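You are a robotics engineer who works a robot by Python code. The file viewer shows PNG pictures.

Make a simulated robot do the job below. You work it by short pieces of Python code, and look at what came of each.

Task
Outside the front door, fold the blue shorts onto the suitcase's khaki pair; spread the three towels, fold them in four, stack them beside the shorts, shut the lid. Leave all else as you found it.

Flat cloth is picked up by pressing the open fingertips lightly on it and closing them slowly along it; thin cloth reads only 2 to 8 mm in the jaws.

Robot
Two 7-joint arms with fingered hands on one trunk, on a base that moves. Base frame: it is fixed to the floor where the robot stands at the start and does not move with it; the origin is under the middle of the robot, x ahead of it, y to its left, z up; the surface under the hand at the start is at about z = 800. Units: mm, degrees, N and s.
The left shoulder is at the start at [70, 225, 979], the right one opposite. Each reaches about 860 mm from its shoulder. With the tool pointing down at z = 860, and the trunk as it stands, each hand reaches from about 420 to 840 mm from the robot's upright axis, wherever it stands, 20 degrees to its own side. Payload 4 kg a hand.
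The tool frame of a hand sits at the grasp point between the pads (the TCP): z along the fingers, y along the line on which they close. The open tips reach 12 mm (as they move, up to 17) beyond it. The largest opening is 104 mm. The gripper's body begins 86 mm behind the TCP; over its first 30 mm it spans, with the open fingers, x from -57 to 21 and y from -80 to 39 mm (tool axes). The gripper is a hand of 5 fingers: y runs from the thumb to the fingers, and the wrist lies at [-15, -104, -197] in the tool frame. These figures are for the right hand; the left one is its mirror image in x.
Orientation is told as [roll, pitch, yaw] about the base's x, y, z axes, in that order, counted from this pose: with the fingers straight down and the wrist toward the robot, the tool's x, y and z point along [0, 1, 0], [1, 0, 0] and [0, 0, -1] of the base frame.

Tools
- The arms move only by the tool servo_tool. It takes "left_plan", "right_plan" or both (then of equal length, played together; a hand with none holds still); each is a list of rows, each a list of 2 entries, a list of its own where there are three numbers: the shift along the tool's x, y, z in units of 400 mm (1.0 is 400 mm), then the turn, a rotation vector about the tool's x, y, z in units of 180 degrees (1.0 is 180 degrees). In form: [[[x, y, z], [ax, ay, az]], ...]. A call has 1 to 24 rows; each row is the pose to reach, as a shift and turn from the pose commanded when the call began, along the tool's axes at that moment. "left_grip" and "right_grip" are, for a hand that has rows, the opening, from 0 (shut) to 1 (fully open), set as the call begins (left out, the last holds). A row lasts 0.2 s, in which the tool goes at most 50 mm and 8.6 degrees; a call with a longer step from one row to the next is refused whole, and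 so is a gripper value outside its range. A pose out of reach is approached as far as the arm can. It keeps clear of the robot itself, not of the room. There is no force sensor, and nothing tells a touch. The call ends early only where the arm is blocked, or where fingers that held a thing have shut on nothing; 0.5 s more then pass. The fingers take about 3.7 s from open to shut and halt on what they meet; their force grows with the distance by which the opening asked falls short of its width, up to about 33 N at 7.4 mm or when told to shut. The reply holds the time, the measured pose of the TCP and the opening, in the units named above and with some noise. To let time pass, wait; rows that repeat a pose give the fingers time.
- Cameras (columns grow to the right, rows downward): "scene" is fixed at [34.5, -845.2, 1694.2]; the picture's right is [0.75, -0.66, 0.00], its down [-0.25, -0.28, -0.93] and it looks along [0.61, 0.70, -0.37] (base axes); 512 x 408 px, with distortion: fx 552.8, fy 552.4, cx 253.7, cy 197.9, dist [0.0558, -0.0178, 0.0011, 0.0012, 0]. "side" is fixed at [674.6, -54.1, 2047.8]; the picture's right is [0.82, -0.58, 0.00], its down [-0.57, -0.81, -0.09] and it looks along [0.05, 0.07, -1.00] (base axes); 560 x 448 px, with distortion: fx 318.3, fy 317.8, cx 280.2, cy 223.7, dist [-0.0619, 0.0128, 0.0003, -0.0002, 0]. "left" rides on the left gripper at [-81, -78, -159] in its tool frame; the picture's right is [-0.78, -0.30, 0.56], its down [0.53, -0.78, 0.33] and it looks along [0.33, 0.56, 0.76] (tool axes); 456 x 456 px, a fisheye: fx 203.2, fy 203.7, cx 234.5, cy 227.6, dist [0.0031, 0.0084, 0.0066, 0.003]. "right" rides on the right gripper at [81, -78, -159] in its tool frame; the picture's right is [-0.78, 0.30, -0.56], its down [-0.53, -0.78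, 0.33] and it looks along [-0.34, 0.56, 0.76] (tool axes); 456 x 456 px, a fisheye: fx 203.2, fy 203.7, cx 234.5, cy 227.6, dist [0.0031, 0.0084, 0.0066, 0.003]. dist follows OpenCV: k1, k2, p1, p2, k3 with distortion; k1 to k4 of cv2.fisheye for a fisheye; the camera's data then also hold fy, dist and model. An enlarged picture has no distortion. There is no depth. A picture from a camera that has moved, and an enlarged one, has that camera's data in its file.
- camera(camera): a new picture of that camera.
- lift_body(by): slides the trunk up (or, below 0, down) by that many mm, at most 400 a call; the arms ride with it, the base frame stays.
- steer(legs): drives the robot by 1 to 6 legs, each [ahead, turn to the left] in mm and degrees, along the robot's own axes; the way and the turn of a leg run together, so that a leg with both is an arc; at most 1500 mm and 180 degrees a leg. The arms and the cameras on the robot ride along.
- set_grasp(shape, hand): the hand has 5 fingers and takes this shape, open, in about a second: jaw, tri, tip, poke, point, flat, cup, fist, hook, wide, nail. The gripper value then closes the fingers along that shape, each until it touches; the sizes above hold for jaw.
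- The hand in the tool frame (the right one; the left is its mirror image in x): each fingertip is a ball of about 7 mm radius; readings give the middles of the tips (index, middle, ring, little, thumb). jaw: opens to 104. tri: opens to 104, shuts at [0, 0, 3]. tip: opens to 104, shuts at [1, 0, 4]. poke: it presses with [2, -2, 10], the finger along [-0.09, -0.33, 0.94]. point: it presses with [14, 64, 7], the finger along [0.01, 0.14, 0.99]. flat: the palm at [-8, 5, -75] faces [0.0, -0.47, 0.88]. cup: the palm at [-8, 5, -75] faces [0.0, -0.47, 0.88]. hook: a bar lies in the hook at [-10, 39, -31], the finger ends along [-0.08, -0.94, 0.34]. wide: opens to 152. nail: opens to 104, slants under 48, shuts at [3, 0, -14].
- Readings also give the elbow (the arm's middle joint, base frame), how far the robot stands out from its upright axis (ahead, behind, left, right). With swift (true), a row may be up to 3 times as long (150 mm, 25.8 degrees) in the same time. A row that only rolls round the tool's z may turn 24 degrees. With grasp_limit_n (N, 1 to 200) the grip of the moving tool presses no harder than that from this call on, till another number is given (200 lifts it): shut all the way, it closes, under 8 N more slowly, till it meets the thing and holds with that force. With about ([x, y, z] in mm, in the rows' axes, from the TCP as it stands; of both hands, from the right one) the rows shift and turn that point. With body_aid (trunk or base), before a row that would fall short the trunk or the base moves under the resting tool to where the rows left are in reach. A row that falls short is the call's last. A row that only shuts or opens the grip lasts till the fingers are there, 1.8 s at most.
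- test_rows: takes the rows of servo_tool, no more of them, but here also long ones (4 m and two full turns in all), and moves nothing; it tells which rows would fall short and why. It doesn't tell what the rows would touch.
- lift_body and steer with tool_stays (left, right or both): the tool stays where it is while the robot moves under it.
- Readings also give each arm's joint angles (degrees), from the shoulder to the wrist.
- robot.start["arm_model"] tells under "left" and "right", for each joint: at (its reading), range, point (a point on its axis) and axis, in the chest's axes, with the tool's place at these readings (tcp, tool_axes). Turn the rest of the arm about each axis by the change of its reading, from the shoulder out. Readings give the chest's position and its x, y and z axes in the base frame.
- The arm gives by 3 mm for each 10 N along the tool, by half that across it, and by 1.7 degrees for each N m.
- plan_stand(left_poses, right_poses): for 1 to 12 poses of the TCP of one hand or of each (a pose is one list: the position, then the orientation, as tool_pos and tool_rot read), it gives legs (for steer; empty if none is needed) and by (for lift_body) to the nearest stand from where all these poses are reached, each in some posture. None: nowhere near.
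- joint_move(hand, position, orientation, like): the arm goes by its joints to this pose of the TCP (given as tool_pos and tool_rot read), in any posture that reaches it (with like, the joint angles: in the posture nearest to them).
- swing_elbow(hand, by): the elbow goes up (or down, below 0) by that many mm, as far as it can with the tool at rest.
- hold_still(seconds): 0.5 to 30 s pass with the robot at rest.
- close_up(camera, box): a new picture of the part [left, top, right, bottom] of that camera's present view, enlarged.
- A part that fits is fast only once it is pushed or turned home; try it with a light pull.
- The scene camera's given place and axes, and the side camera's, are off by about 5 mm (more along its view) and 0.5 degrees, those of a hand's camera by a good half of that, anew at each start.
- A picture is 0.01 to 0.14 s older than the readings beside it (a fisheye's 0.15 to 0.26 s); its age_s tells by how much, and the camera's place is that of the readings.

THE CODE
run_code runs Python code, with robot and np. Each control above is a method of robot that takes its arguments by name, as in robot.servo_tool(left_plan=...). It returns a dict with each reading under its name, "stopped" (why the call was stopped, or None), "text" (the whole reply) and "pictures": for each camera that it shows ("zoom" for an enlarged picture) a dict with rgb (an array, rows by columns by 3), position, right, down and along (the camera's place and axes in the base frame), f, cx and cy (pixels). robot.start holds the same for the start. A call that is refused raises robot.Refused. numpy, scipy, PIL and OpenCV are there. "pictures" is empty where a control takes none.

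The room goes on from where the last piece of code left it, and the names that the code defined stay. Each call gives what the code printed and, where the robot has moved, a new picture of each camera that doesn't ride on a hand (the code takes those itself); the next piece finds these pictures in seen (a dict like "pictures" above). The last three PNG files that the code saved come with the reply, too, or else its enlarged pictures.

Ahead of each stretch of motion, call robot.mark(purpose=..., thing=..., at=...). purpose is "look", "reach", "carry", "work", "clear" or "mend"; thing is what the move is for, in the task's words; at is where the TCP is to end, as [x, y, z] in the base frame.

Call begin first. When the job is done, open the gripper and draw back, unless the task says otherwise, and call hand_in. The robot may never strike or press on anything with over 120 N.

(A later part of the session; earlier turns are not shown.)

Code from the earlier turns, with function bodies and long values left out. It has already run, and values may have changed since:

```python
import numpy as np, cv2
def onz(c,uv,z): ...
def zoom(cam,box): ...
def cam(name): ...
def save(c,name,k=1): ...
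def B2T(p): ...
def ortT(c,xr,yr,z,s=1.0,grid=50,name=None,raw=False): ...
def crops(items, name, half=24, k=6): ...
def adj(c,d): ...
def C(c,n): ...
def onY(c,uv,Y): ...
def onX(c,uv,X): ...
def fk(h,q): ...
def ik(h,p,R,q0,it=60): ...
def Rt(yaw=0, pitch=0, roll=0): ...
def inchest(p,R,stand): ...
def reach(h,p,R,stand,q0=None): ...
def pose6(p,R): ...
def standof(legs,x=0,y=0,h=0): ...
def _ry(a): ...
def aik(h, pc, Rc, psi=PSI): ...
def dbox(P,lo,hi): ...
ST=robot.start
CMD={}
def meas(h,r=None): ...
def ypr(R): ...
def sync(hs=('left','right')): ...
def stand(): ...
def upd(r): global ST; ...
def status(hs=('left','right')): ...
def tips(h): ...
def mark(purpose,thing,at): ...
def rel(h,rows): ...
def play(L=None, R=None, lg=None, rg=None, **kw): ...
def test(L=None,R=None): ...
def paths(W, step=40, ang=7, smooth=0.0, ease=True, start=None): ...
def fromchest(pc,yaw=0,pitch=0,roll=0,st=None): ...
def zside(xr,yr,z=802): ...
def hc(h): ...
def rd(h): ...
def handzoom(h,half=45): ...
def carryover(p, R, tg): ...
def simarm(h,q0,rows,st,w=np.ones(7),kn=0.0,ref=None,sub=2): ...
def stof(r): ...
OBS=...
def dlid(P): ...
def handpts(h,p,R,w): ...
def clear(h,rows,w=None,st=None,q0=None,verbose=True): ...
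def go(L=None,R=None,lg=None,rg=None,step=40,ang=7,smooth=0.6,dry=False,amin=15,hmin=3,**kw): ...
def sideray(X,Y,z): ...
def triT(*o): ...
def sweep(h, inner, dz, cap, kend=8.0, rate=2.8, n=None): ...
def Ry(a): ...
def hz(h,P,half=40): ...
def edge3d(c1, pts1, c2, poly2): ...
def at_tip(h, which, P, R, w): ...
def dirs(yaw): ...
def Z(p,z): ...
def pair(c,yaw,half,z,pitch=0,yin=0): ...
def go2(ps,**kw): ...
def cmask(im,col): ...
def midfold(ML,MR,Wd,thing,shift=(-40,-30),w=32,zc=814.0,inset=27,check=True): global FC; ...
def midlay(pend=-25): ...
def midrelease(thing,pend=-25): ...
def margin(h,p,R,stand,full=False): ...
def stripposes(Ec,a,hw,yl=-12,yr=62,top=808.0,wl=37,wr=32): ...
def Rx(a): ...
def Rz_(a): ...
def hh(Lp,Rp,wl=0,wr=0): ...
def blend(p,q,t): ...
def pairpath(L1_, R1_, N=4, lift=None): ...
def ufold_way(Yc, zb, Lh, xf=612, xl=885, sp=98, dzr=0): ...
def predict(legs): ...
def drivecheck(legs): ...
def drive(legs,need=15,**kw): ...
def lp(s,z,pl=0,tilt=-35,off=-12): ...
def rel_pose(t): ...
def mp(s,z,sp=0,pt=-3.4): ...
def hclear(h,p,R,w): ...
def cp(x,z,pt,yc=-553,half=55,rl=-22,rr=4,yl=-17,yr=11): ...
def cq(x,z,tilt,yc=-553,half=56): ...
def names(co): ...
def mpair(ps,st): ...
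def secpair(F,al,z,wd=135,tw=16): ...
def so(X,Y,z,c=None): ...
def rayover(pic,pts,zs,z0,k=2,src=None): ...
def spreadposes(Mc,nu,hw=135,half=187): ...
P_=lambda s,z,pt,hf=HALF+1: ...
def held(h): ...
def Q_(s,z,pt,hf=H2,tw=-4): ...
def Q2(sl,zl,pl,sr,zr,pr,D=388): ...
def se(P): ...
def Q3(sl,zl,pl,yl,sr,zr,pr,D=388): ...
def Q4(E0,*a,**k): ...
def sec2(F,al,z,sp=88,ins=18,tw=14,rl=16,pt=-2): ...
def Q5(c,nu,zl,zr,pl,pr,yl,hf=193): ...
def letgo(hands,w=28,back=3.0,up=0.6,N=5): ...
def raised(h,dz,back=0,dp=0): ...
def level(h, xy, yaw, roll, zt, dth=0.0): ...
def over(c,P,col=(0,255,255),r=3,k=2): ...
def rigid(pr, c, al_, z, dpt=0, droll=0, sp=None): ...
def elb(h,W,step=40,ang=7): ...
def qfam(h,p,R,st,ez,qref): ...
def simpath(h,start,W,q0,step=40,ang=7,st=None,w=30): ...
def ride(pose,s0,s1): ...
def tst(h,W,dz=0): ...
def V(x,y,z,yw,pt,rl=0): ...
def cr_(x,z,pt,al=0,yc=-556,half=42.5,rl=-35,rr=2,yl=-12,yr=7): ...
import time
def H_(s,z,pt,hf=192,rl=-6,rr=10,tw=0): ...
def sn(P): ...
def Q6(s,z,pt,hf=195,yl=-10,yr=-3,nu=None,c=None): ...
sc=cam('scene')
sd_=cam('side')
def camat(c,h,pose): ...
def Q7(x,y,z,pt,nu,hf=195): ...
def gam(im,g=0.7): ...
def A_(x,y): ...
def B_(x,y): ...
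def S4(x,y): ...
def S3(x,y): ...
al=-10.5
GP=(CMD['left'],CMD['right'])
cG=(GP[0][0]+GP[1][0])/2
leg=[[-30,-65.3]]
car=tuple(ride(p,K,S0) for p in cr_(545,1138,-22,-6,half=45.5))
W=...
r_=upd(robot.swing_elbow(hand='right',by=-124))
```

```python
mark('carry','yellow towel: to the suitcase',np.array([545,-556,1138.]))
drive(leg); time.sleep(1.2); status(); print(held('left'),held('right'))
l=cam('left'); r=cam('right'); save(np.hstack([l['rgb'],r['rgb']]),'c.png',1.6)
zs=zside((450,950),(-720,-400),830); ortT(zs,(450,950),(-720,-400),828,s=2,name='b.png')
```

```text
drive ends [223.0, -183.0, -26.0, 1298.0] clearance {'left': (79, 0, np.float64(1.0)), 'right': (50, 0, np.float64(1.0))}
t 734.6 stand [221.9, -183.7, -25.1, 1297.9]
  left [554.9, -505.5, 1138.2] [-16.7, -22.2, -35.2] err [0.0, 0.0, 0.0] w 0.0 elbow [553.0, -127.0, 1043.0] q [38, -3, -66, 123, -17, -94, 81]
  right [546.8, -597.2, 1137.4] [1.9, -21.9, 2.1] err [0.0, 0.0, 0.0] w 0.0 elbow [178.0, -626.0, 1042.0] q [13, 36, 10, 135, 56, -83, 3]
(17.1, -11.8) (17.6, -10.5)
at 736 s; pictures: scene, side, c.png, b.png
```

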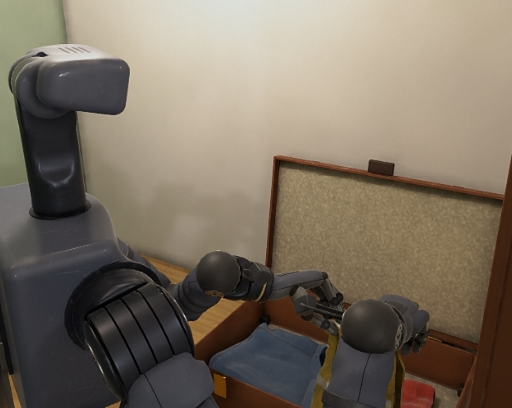

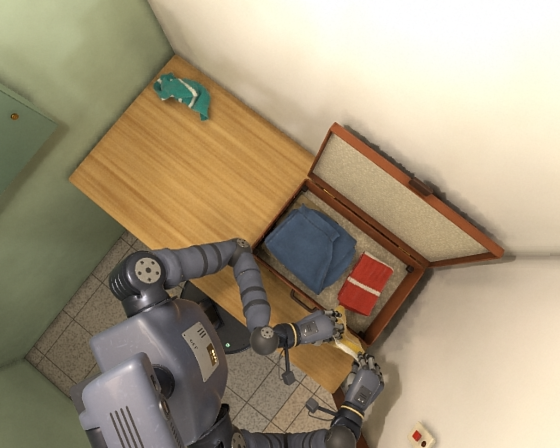

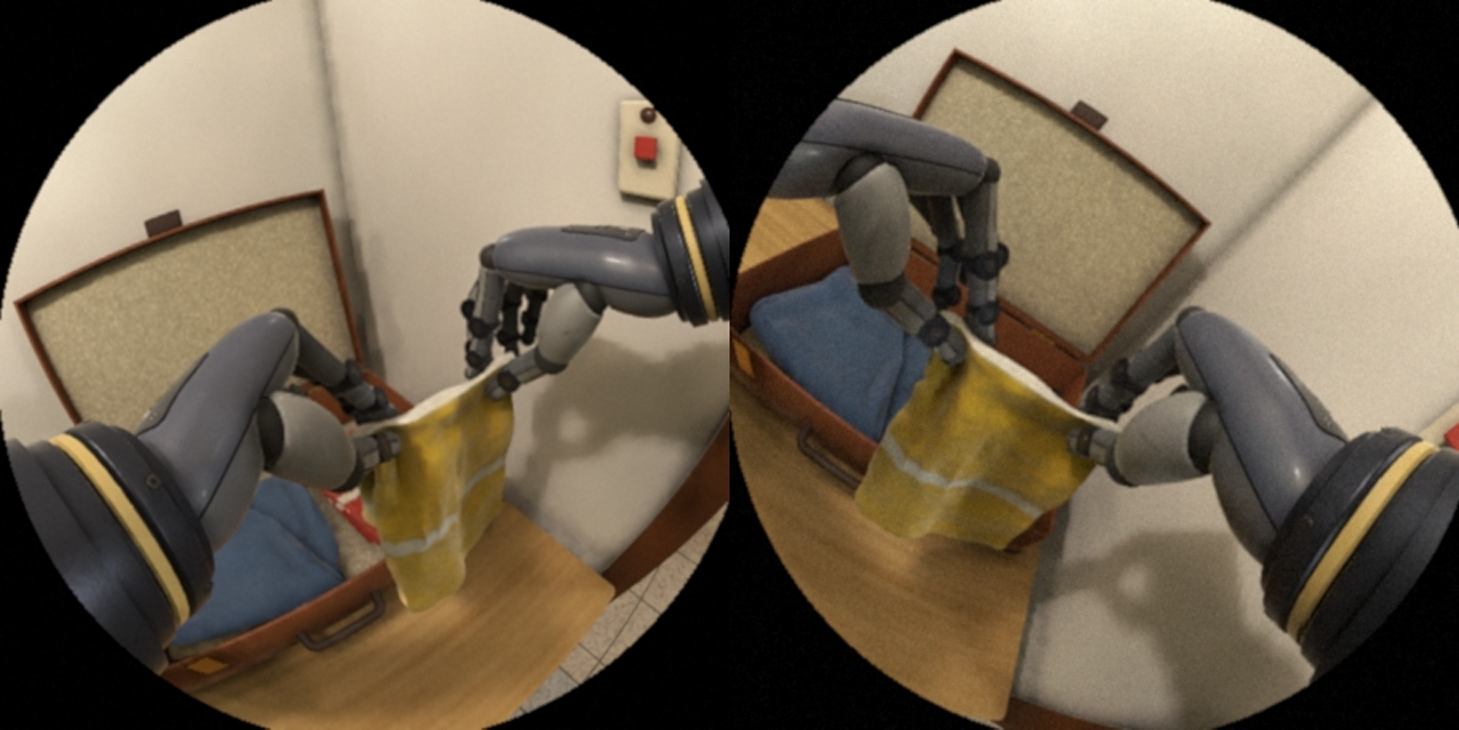

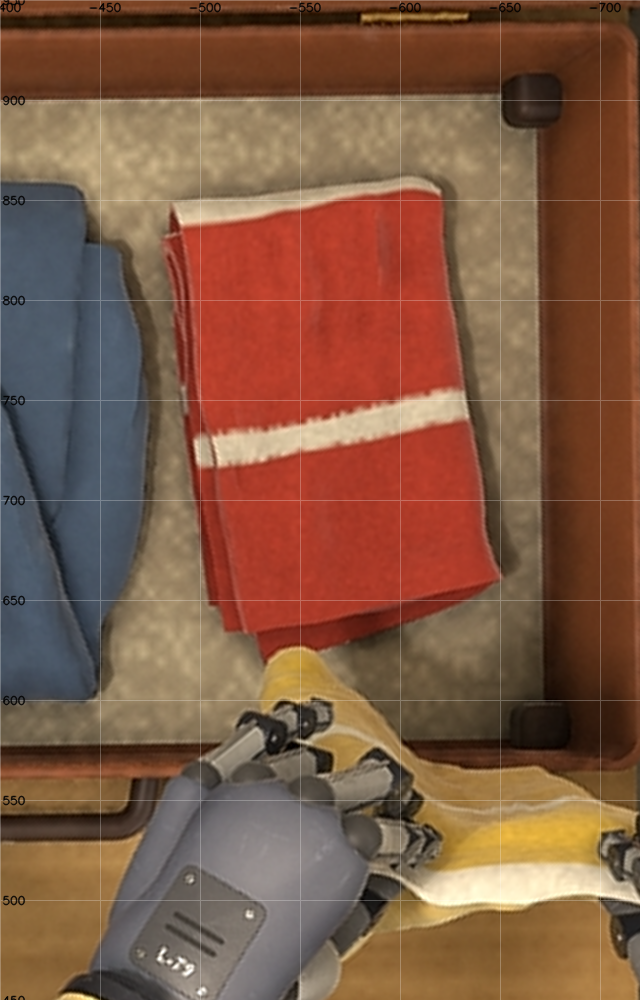

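```python
hf=45.5
def cy(x,z,pt,al=0,yc=-556): return cr_(x,z,pt,al,yc,half=hf)
comb1=[cy(498,1122,0,-13,-560),cy(490,1060,4,-13,-560),cy(577,1056,-4,-5,-560),cy(640,1042,-6,0,-560),cy(695,1005,-5,0,-560),cy(724,965,-3,1,-559)]
if go2(comb1,step=20,ang=6,dry=True):
    mark('carry','yellow towel: onto the red one in the suitcase',comb1[-1][1][0])
    r_=go2(comb1,step=20,ang=6); status(); print(held('left'),held('right'))
    l=cam('left'); r=cam('right'); save(np.hstack([l['rgb'],r['rgb']]),'c.png',1.6)
    zs=zside((450,950),(-720,-400),880); save(zs,'b.png',1.8)
```

```text
left arm clearance (66, 'cleft', 10) hand (125, 'front', 11) joint margin 13 j 2 end elbow [559.0, -80.0, 1029.0]
right arm clearance (23, 'bell', 14) hand (52, 'bell', 0) joint margin 7 j 4 end elbow [322.0, -604.0, 1059.0]
ok 22 rows
left arm clearance (66, 'cleft', 10) hand (125, 'front', 11) joint margin 13 j 2 end elbow [559.0, -80.0, 1029.0]
right arm clearance (23, 'bell', 14) hand (52, 'bell', 0) joint margin 7 j 4 end elbow [322.0, -604.0, 1059.0]
t 741.6 stand [221.6, -183.7, -25.0, 1298.4]
  left [723.3, -513.5, 964.5] [-11.1, -3.3, -35.0] err [0.1, 0.1, -0.5] w 0.0 elbow [615.0, -61.0, 1072.0] q [44, 12, -64, 90, 9, -62, 95]
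  right [725.1, -603.9, 965.6] [7.9, -3.3, 2.1] err [0.3, 0.6, 0.6] w 0.0 elbow [316.0, -620.0, 1070.0] q [38, 25, -27, 85, 46, -70, -9]
(18.4, -13.1) (17.1, -10.5)
at 742 s; pictures: scene, side, c.png, b.png
```

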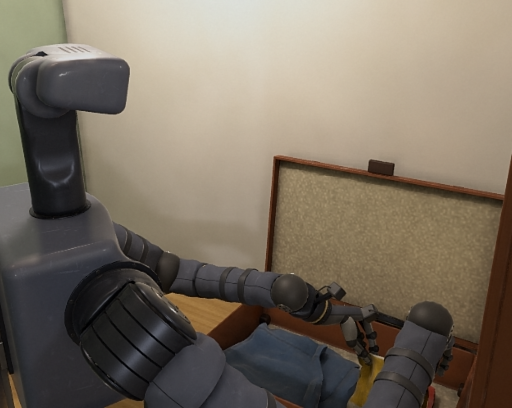

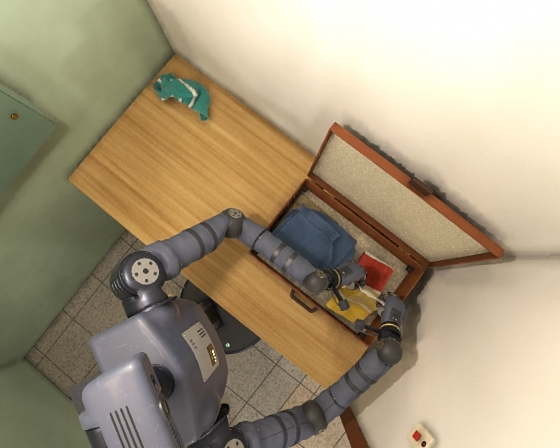

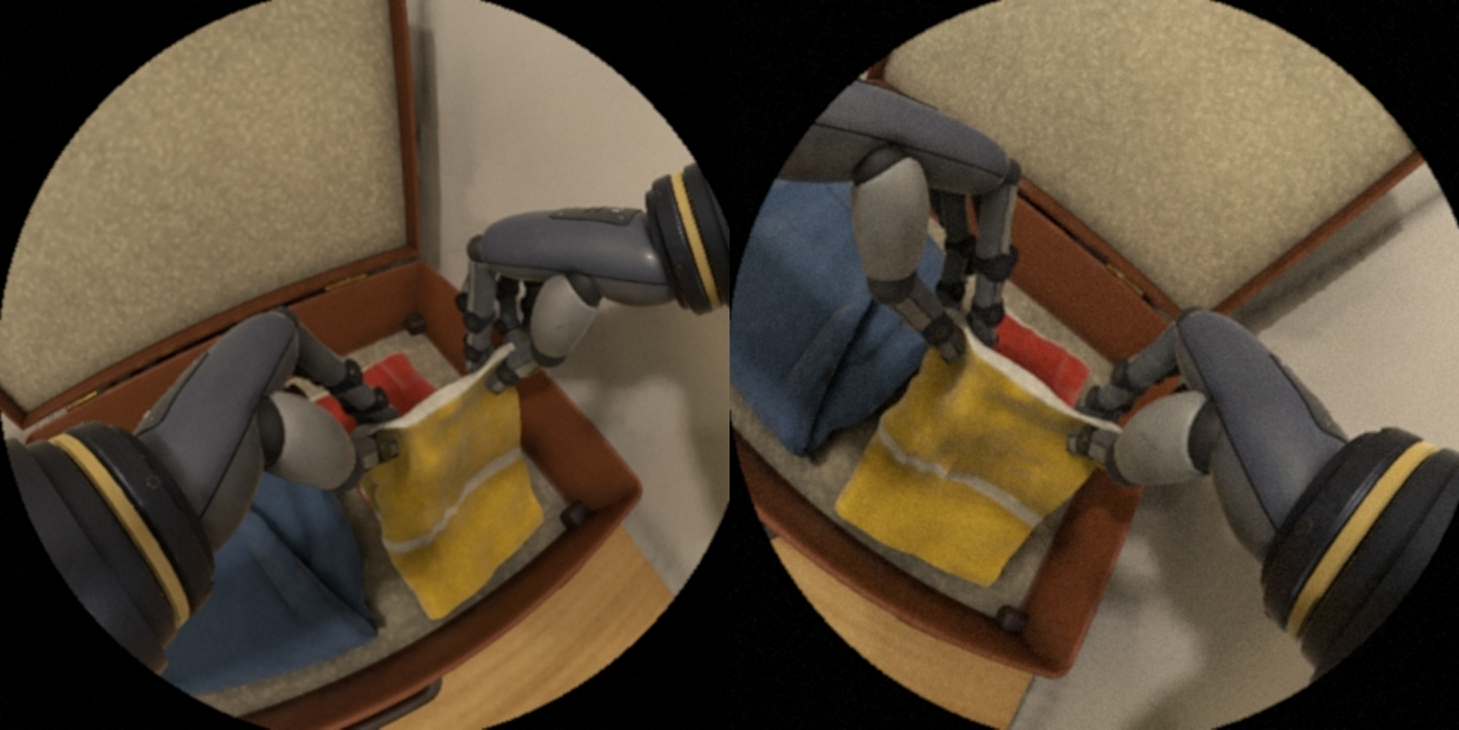

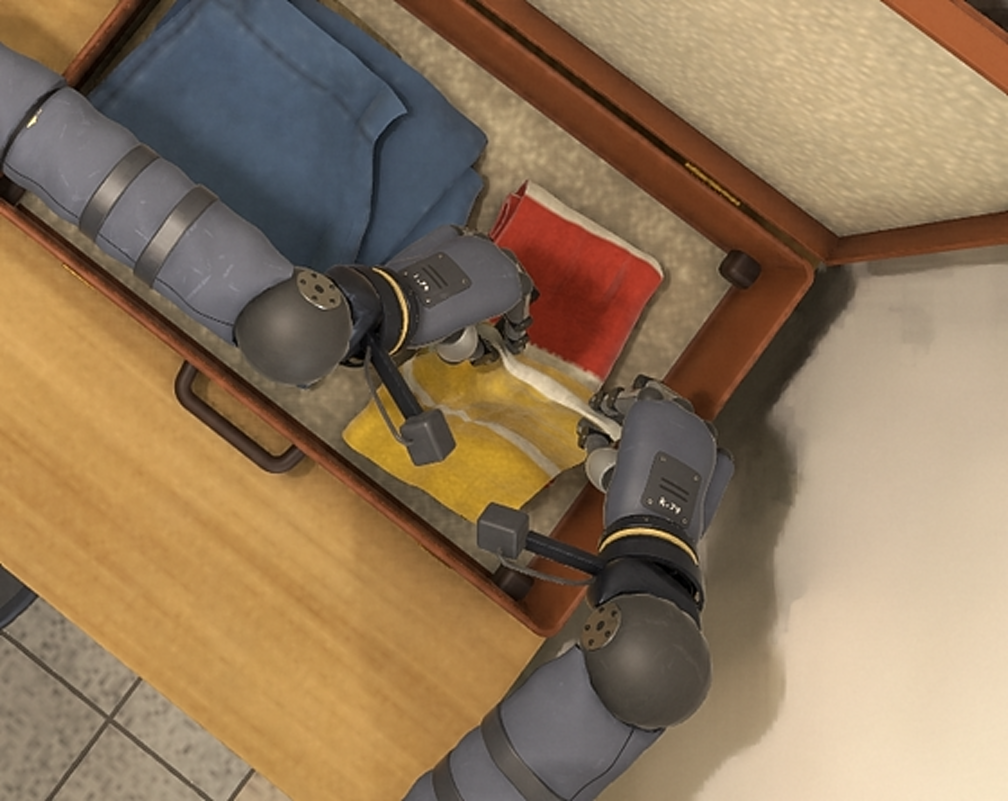

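```python
k=1.6
print('Lc',triT((l,(435/k,620/k)),(r,((836-729.6)/k,511/k)),(zs,(343/1.8,437/1.8))))
print('Rc',triT((l,(543/k,517/k)),(r,((990-729.6)/k,586/k))))
zz=C(zoom('scene',[330,330,430,408]),'scene'); save(zz,'a.png',1.8)
```

```text
Lc (array([ 589.5, -493.5,  835.3]), array([1.9, 3.3, 1.5]))
Rc (array([ 607.2, -635.2,  826.1]), array([2.9, 2.9]))
at 742 s; pictures: a.png
```

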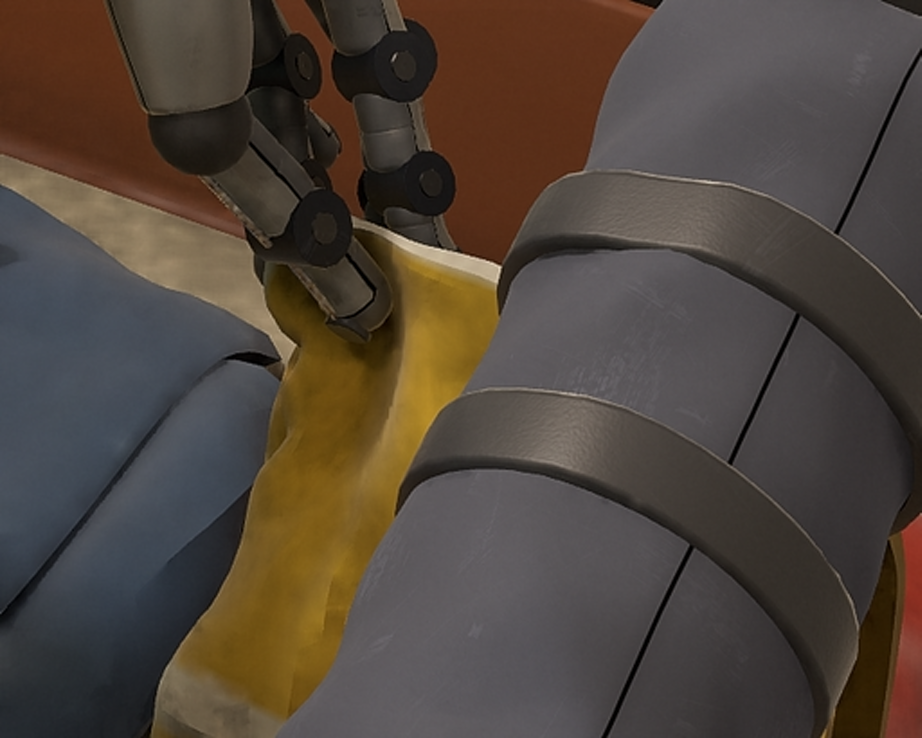

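```python
comb2=[cy(757,957,-2,2,-559),cy(786,917,0,3,-558),cy(806,881,2,4,-557),cy(814,861,4,4,-556)]
if go2(comb2,step=14,ang=5,dry=True):
    mark('carry','yellow towel: lay on the red one',comb2[-1][1][0])
    r_=go2(comb2,step=14,ang=5); status(); print(held('left'),held('right'))
    l=cam('left'); r=cam('right'); save(np.hstack([l['rgb'],r['rgb']]),'c.png',1.6)
    zs=zside((550,920),(-700,-440),850); save(zs,'b.png',1.8)
```

```text
left arm clearance (103, 'cleft', 11) hand (39, 'back', 11) joint margin 30 j 2 end elbow [614.0, -94.0, 1081.0]
right arm clearance (47, 'wallR', 6) hand (24, 'cright', 10) joint margin 25 j 4 end elbow [443.0, -552.0, 1134.0]
ok 12 rows
left arm clearance (103, 'cleft', 11) hand (39, 'back', 11) joint margin 30 j 2 end elbow [614.0, -94.0, 1081.0]
right arm clearance (47, 'wallR', 6) hand (24, 'cright', 10) joint margin 25 j 4 end elbow [443.0, -552.0, 1134.0]
t 744.7 stand [221.5, -183.5, -25.0, 1298.3]
  left [810.7, -510.3, 861.3] [-8.1, 3.8, -34.9] err [-0.1, 0.3, 0.3] w 0.0 elbow [613.0, -94.0, 1079.0] q [47, 7, -63, 58, 20, -40, 86]
  right [817.8, -600.1, 862.0] [10.8, 3.6, 2.1] err [0.6, 1.3, 1.0] w 0.0 elbow [441.0, -552.0, 1132.0] q [57, 5, -32, 28, 48, -52, -33]
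(17.8, -12.5) (17.1, -10.5)
at 745 s; pictures: scene, side, c.png, b.png
```

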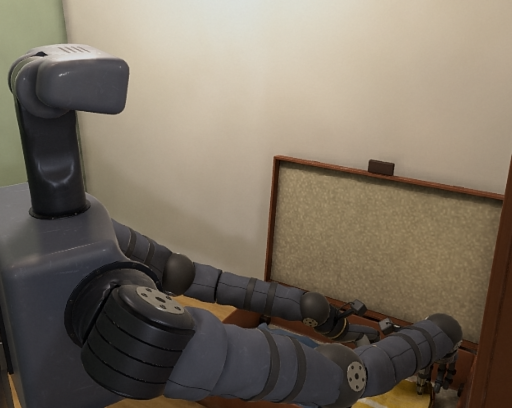

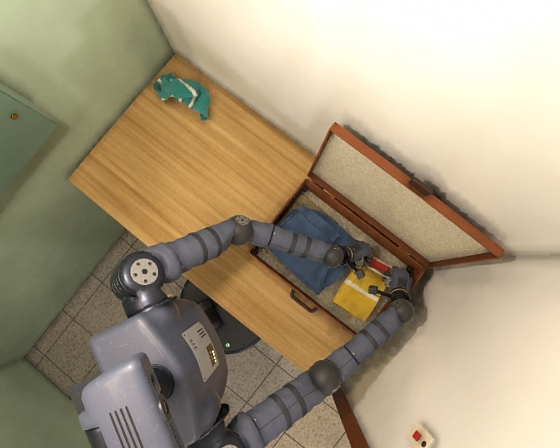

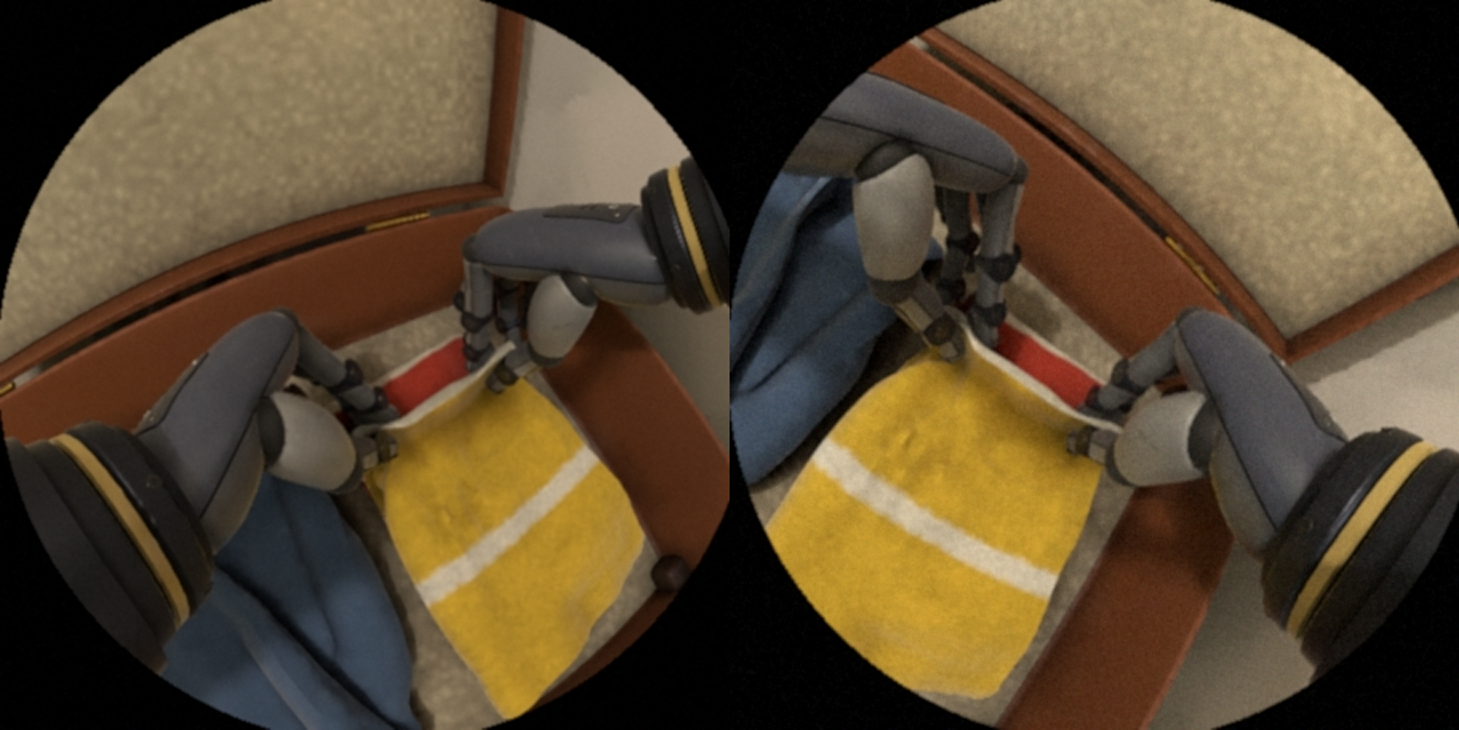

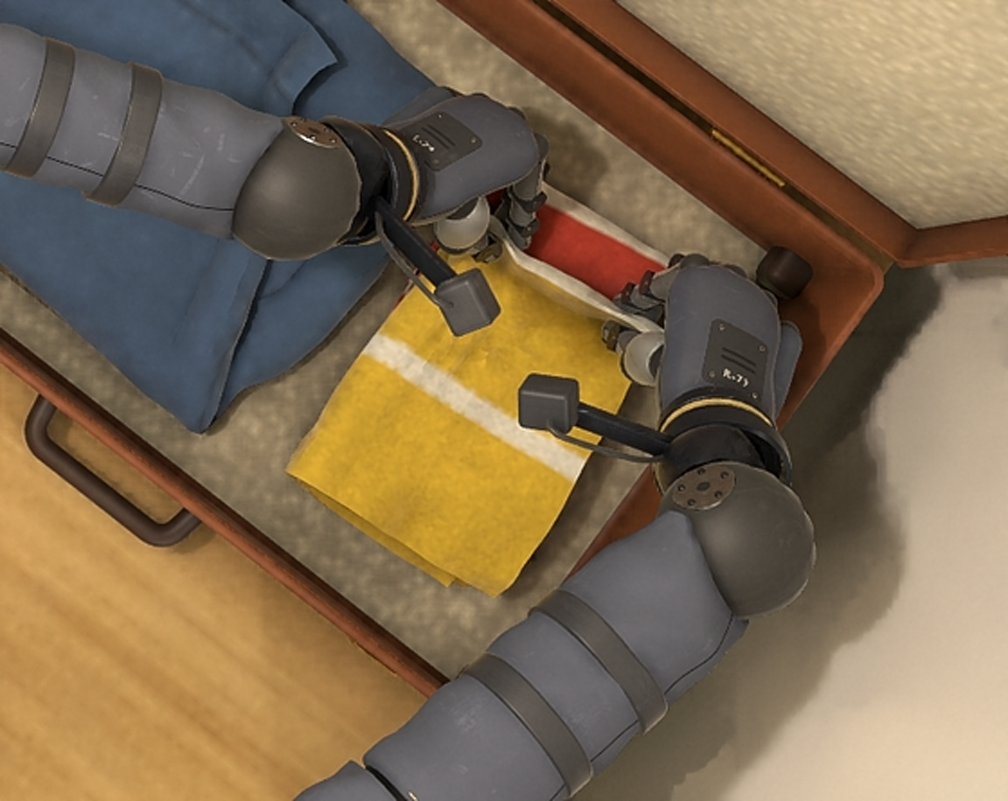

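```python
zs=zside((580,860),(-680,-460),845); ortT(zs,(570,880),(-690,-450),845,s=3,name='b.png')
a=zoom('left',[200,250,340,456]); save(gam(a['rgb']),'a.png',1.8)
z1=zside((580,680),(-660,-480),840); save(gam(z1['rgb']),'c.png',1.8)
```

```text
at 745 s; pictures: b.png, a.png, c.png
```

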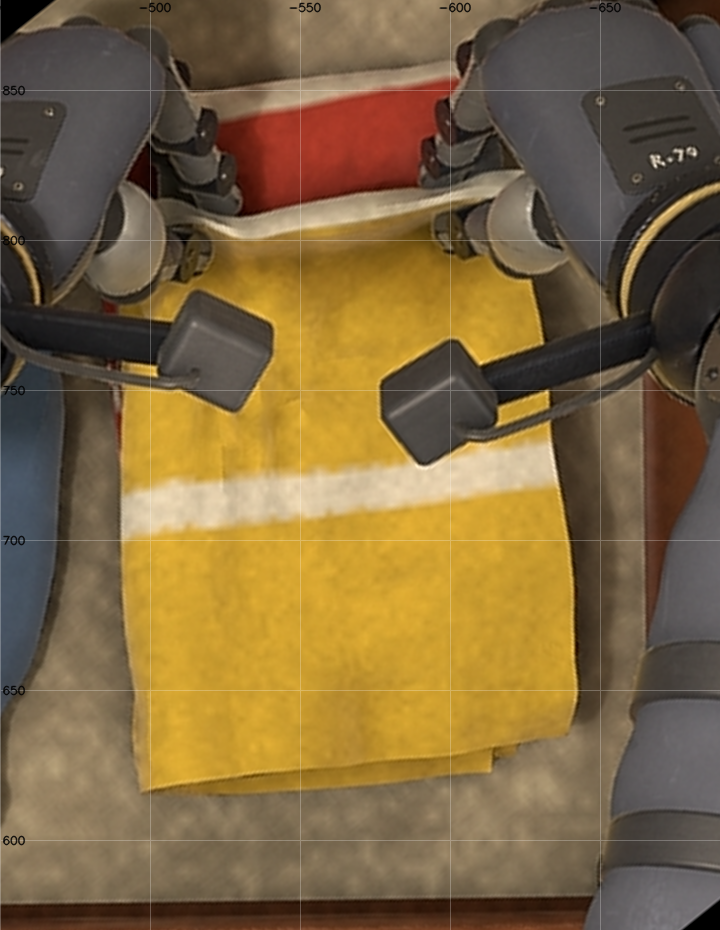

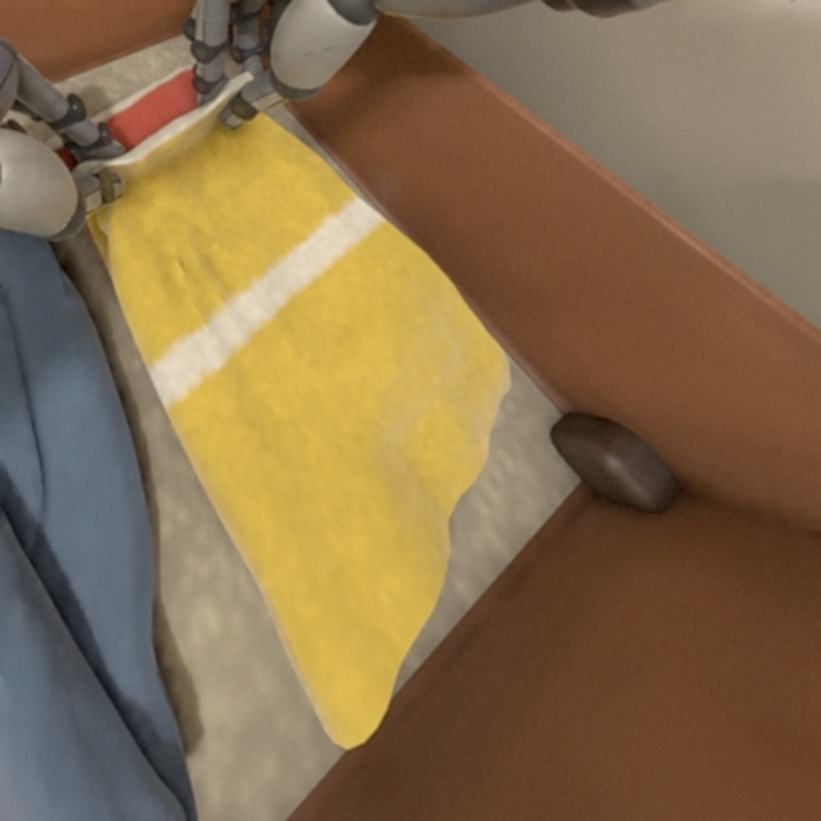

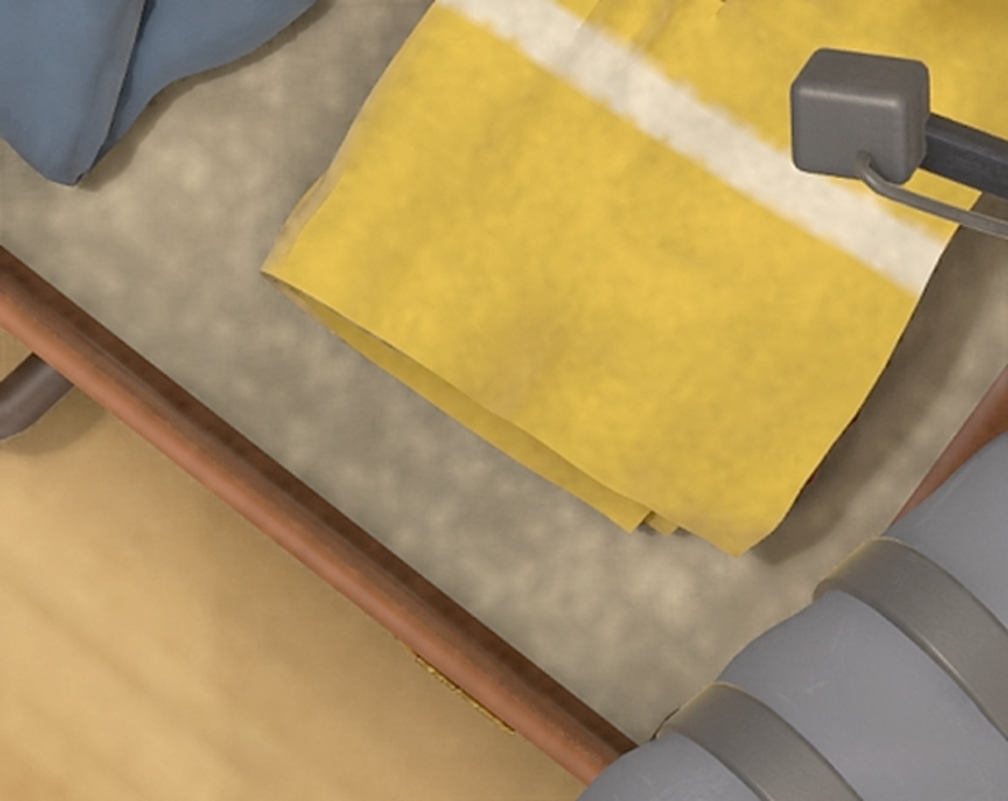

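```python
rows=[cy(814+2.2*i,861+1.2*i,4,4) for i in range(1,6)]
mark('clear','yellow towel: let go',rows[-1][1][0])
r_=play(L=[p[0] for p in rows],R=[p[1] for p in rows],lg=28,rg=28); print(r_.get('stopped')); time.sleep(0.5); status()
l=cam('left'); r=cam('right'); save(np.hstack([l['rgb'],r['rgb']]),'c.png',1.6)
```

```text
None
t 746.8 stand [221.7, -183.6, -25.0, 1298.3]
  left [821.5, -510.0, 867.2] [-8.1, 3.8, -34.9] err [-0.3, 0.6, 0.2] w 25.1 elbow [617.0, -96.0, 1085.0] q [48, 7, -63, 56, 22, -40, 84]
  right [828.3, -601.1, 867.3] [10.8, 3.6, 2.0] err [0.1, 0.3, 0.3] w 29.4 elbow [459.0, -544.0, 1154.0] q [61, 2, -31, 19, 50, -50, -37]
at 747 s; pictures: scene, side, c.png
```

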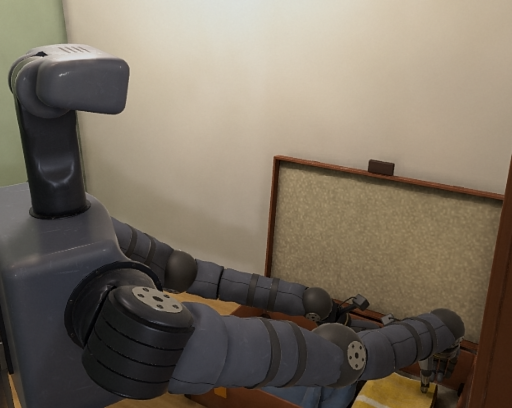

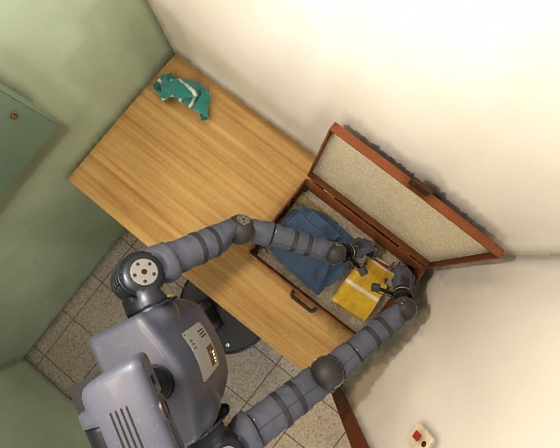

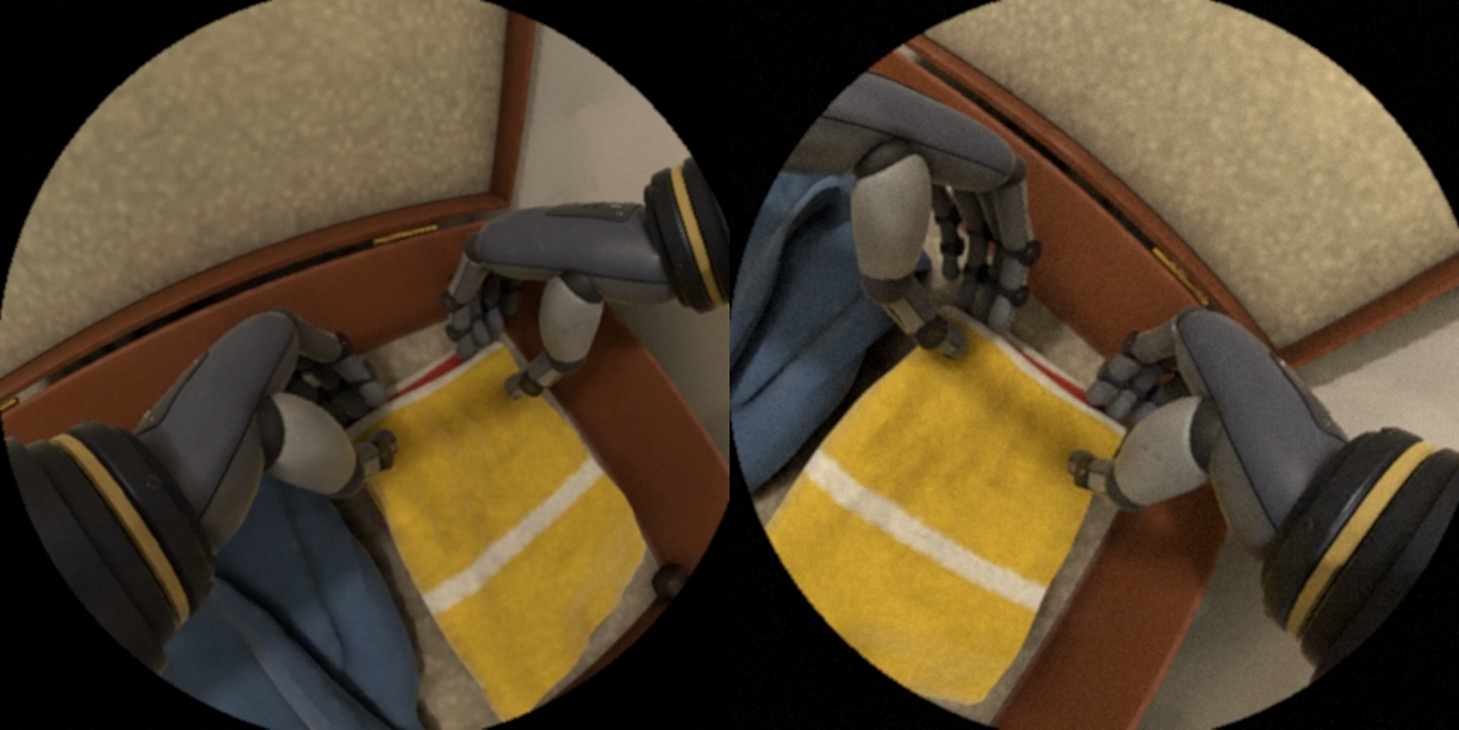

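```python
zg=zside((790,1010),(300,640),815); save(zg,'a.png',2)
z1=zside((810,940),(310,450),815); save(z1,'c.png',1.8)
ortT(zg,(780,1025),(290,645),815,s=3,name='b.png')
print({k:v for k,v in ST.items() if 'stand' in k or 'out' in k or 'chest' in k or 'base' in k}); print(list(ST.keys())); print(OBS)
```

```text
{'stands out': [800.0, 270.0, 330.0, 310.0], 'chest position': [263.7, -115.4, 1298.3], 'chest axes': [[0.9876, -0.1569, -0.0001], [0.1569, 0.9876, 0.0001], [0.0001, -0.0002, 1.0]], "left joints allow a turn about the tool's z of": [30.0, -60.0], "right joints allow a turn about the tool's z of": [70.0, 0.0], 'right hand out of reach, approached as far as the arm can': 'row 1'}
['stopped', 'text', 'time', 'left_tool_pos', 'left_tool_rot', 'left_gripper_width', 'left_shape', 'left_fingertips', 'left_joint angles', 'left_elbow', 'right_tool_pos', 'right_tool_rot', 'right_gripper_width', 'right_shape', 'right_fingertips', 'right_joint angles', 'right_elbow', 'trunk travel left (down, up)', 'robot x, y, heading', 'stands out', 'chest position', 'chest axes', 'pictures', 'arm_model', "left joints allow a turn about the tool's z of", "right joints allow a turn about the tool's z of", 'stopped in row 13 (right hand)', 'right hand out of reach, approached as far as the arm can']
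{'table': ((328, -740, 760), (1025, 645, 800)), 'front': ((567, -686, 800), (577, -138, 909)), 'back': ((904, -686, 800), (914, -138, 909)), 'cleft': ((567, -147, 800), (914, -137, 909)), 'cright': ((567, -686, 800), (914, -676, 909)), 'wallB': ((1025, -800, 0), (1200, 800, 2500)), 'wallL': ((-950, 645, 0), (1200, 800, 2500)), 'wallR': ((290, -950, 0), (1200, -745, 2500)), 'box': ((0, 533, 1153), (517, 700, 1900)), 'bell': ((455, -750, 1260), (565, -712, 1385))}
at 747 s; pictures: a.png, c.png, b.png
```

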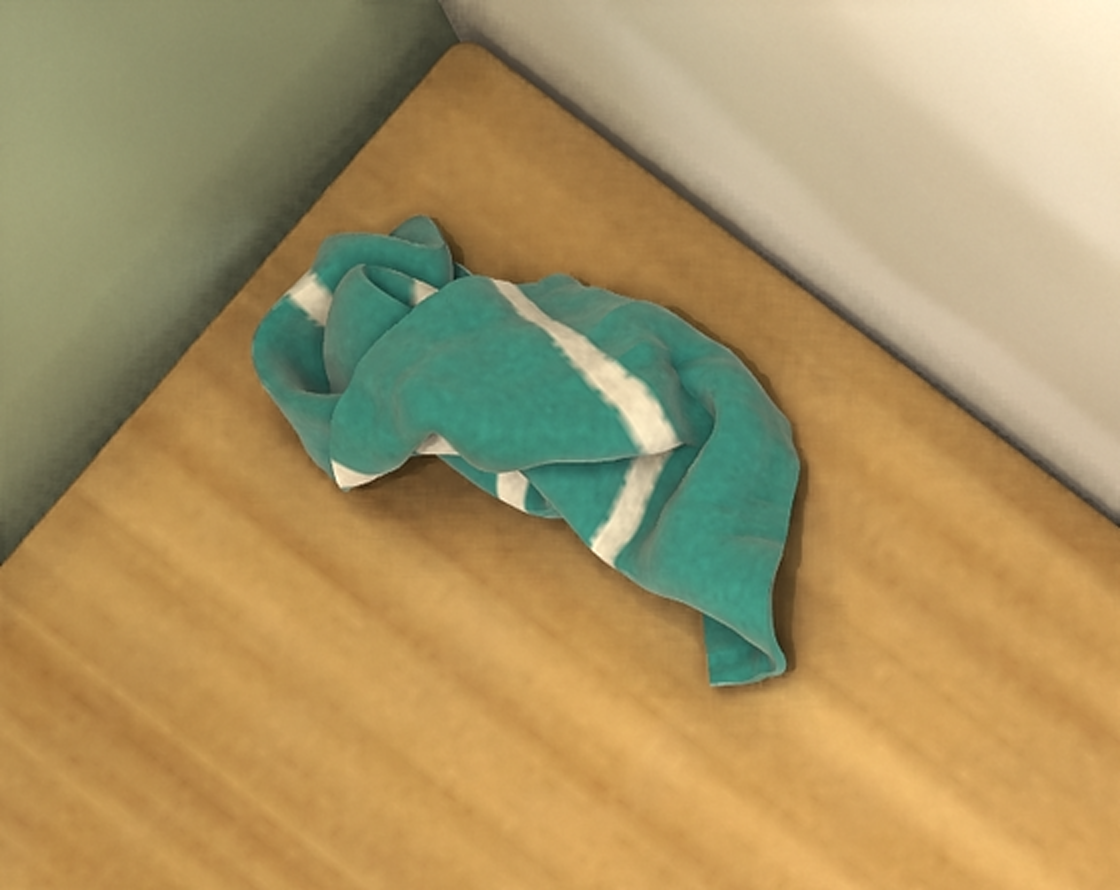

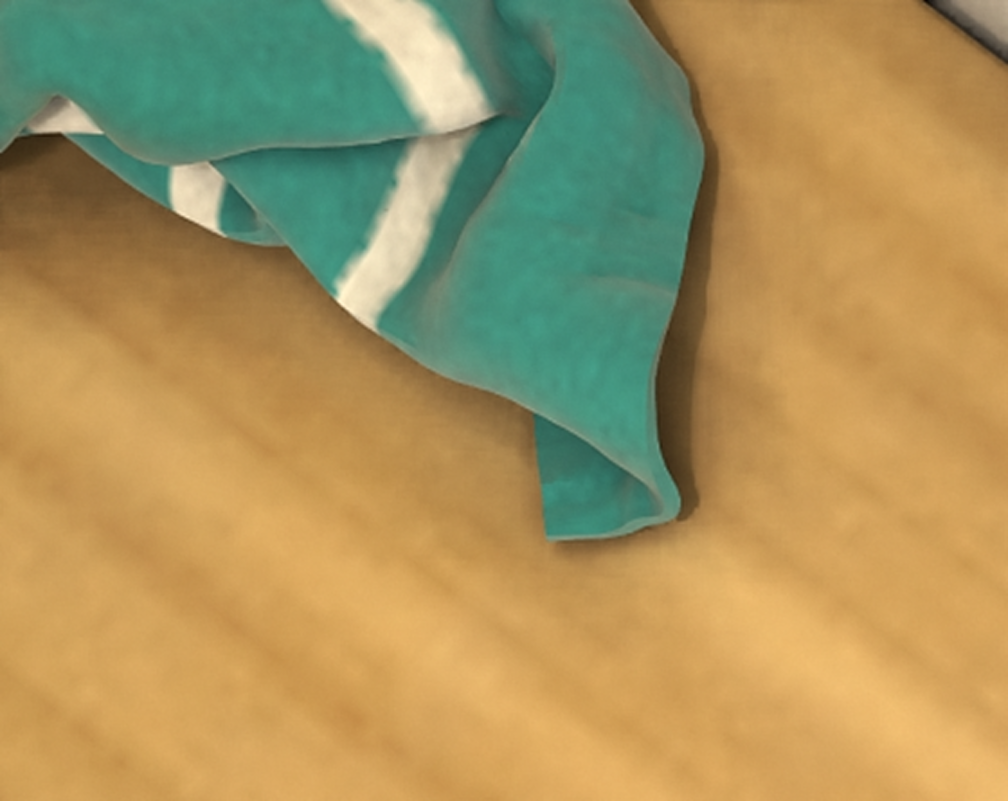

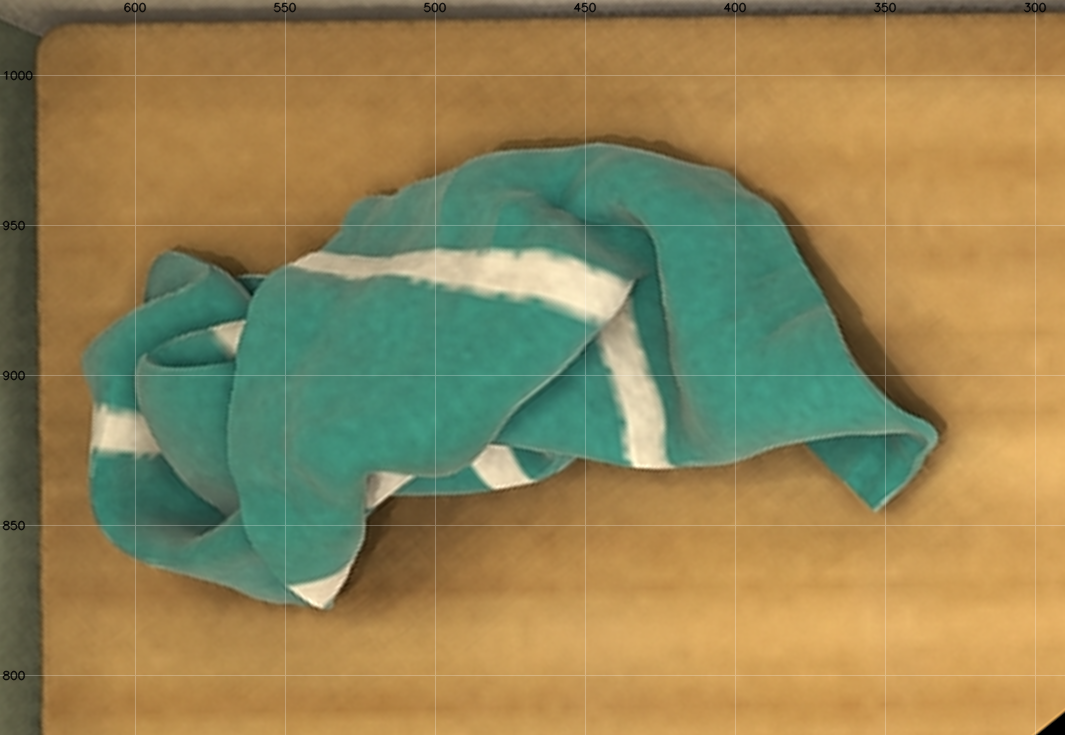

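```python
scc=C(sc,'scene'); sdc=C(sd_,'side')
Sx=(250.9,-179.8,39.2)
def loc(p): return (Rz_(-Sx[2])@(p-[Sx[0],Sx[1],0])).round()
for nm,u1,u2 in (('front right',(160/2,512/2),(356/2,822/2)),('back right',(138/2,578/2),(357/2,888/2))):
    p,er=triT((scc,u1),(sdc,u2)); print(nm,p,er,loc(p))
print(loc(B2T(onz(sdc,(240/2,822/2),p[2]))))
print(ST['trunk travel left (down, up)'],ST['robot x, y, heading'])
s_=cam('side'); save(s_,'a.png',2); save(zoom('side',[20,240,260,448]),'b.png',1.8)
```

```text
front right [ 228.6 -276.8 1348.9] [1.1 1.1] [ -79.  -61. 1349.]
back right [ 171.2 -322.7 1343.5] [1.1 1.1] [-152.  -60. 1343.]
[ -83.   68. 1344.]
[-793.0, 147.0] [265.4, -116.1, -9.0]
at 747 s; pictures: a.png, b.png
```

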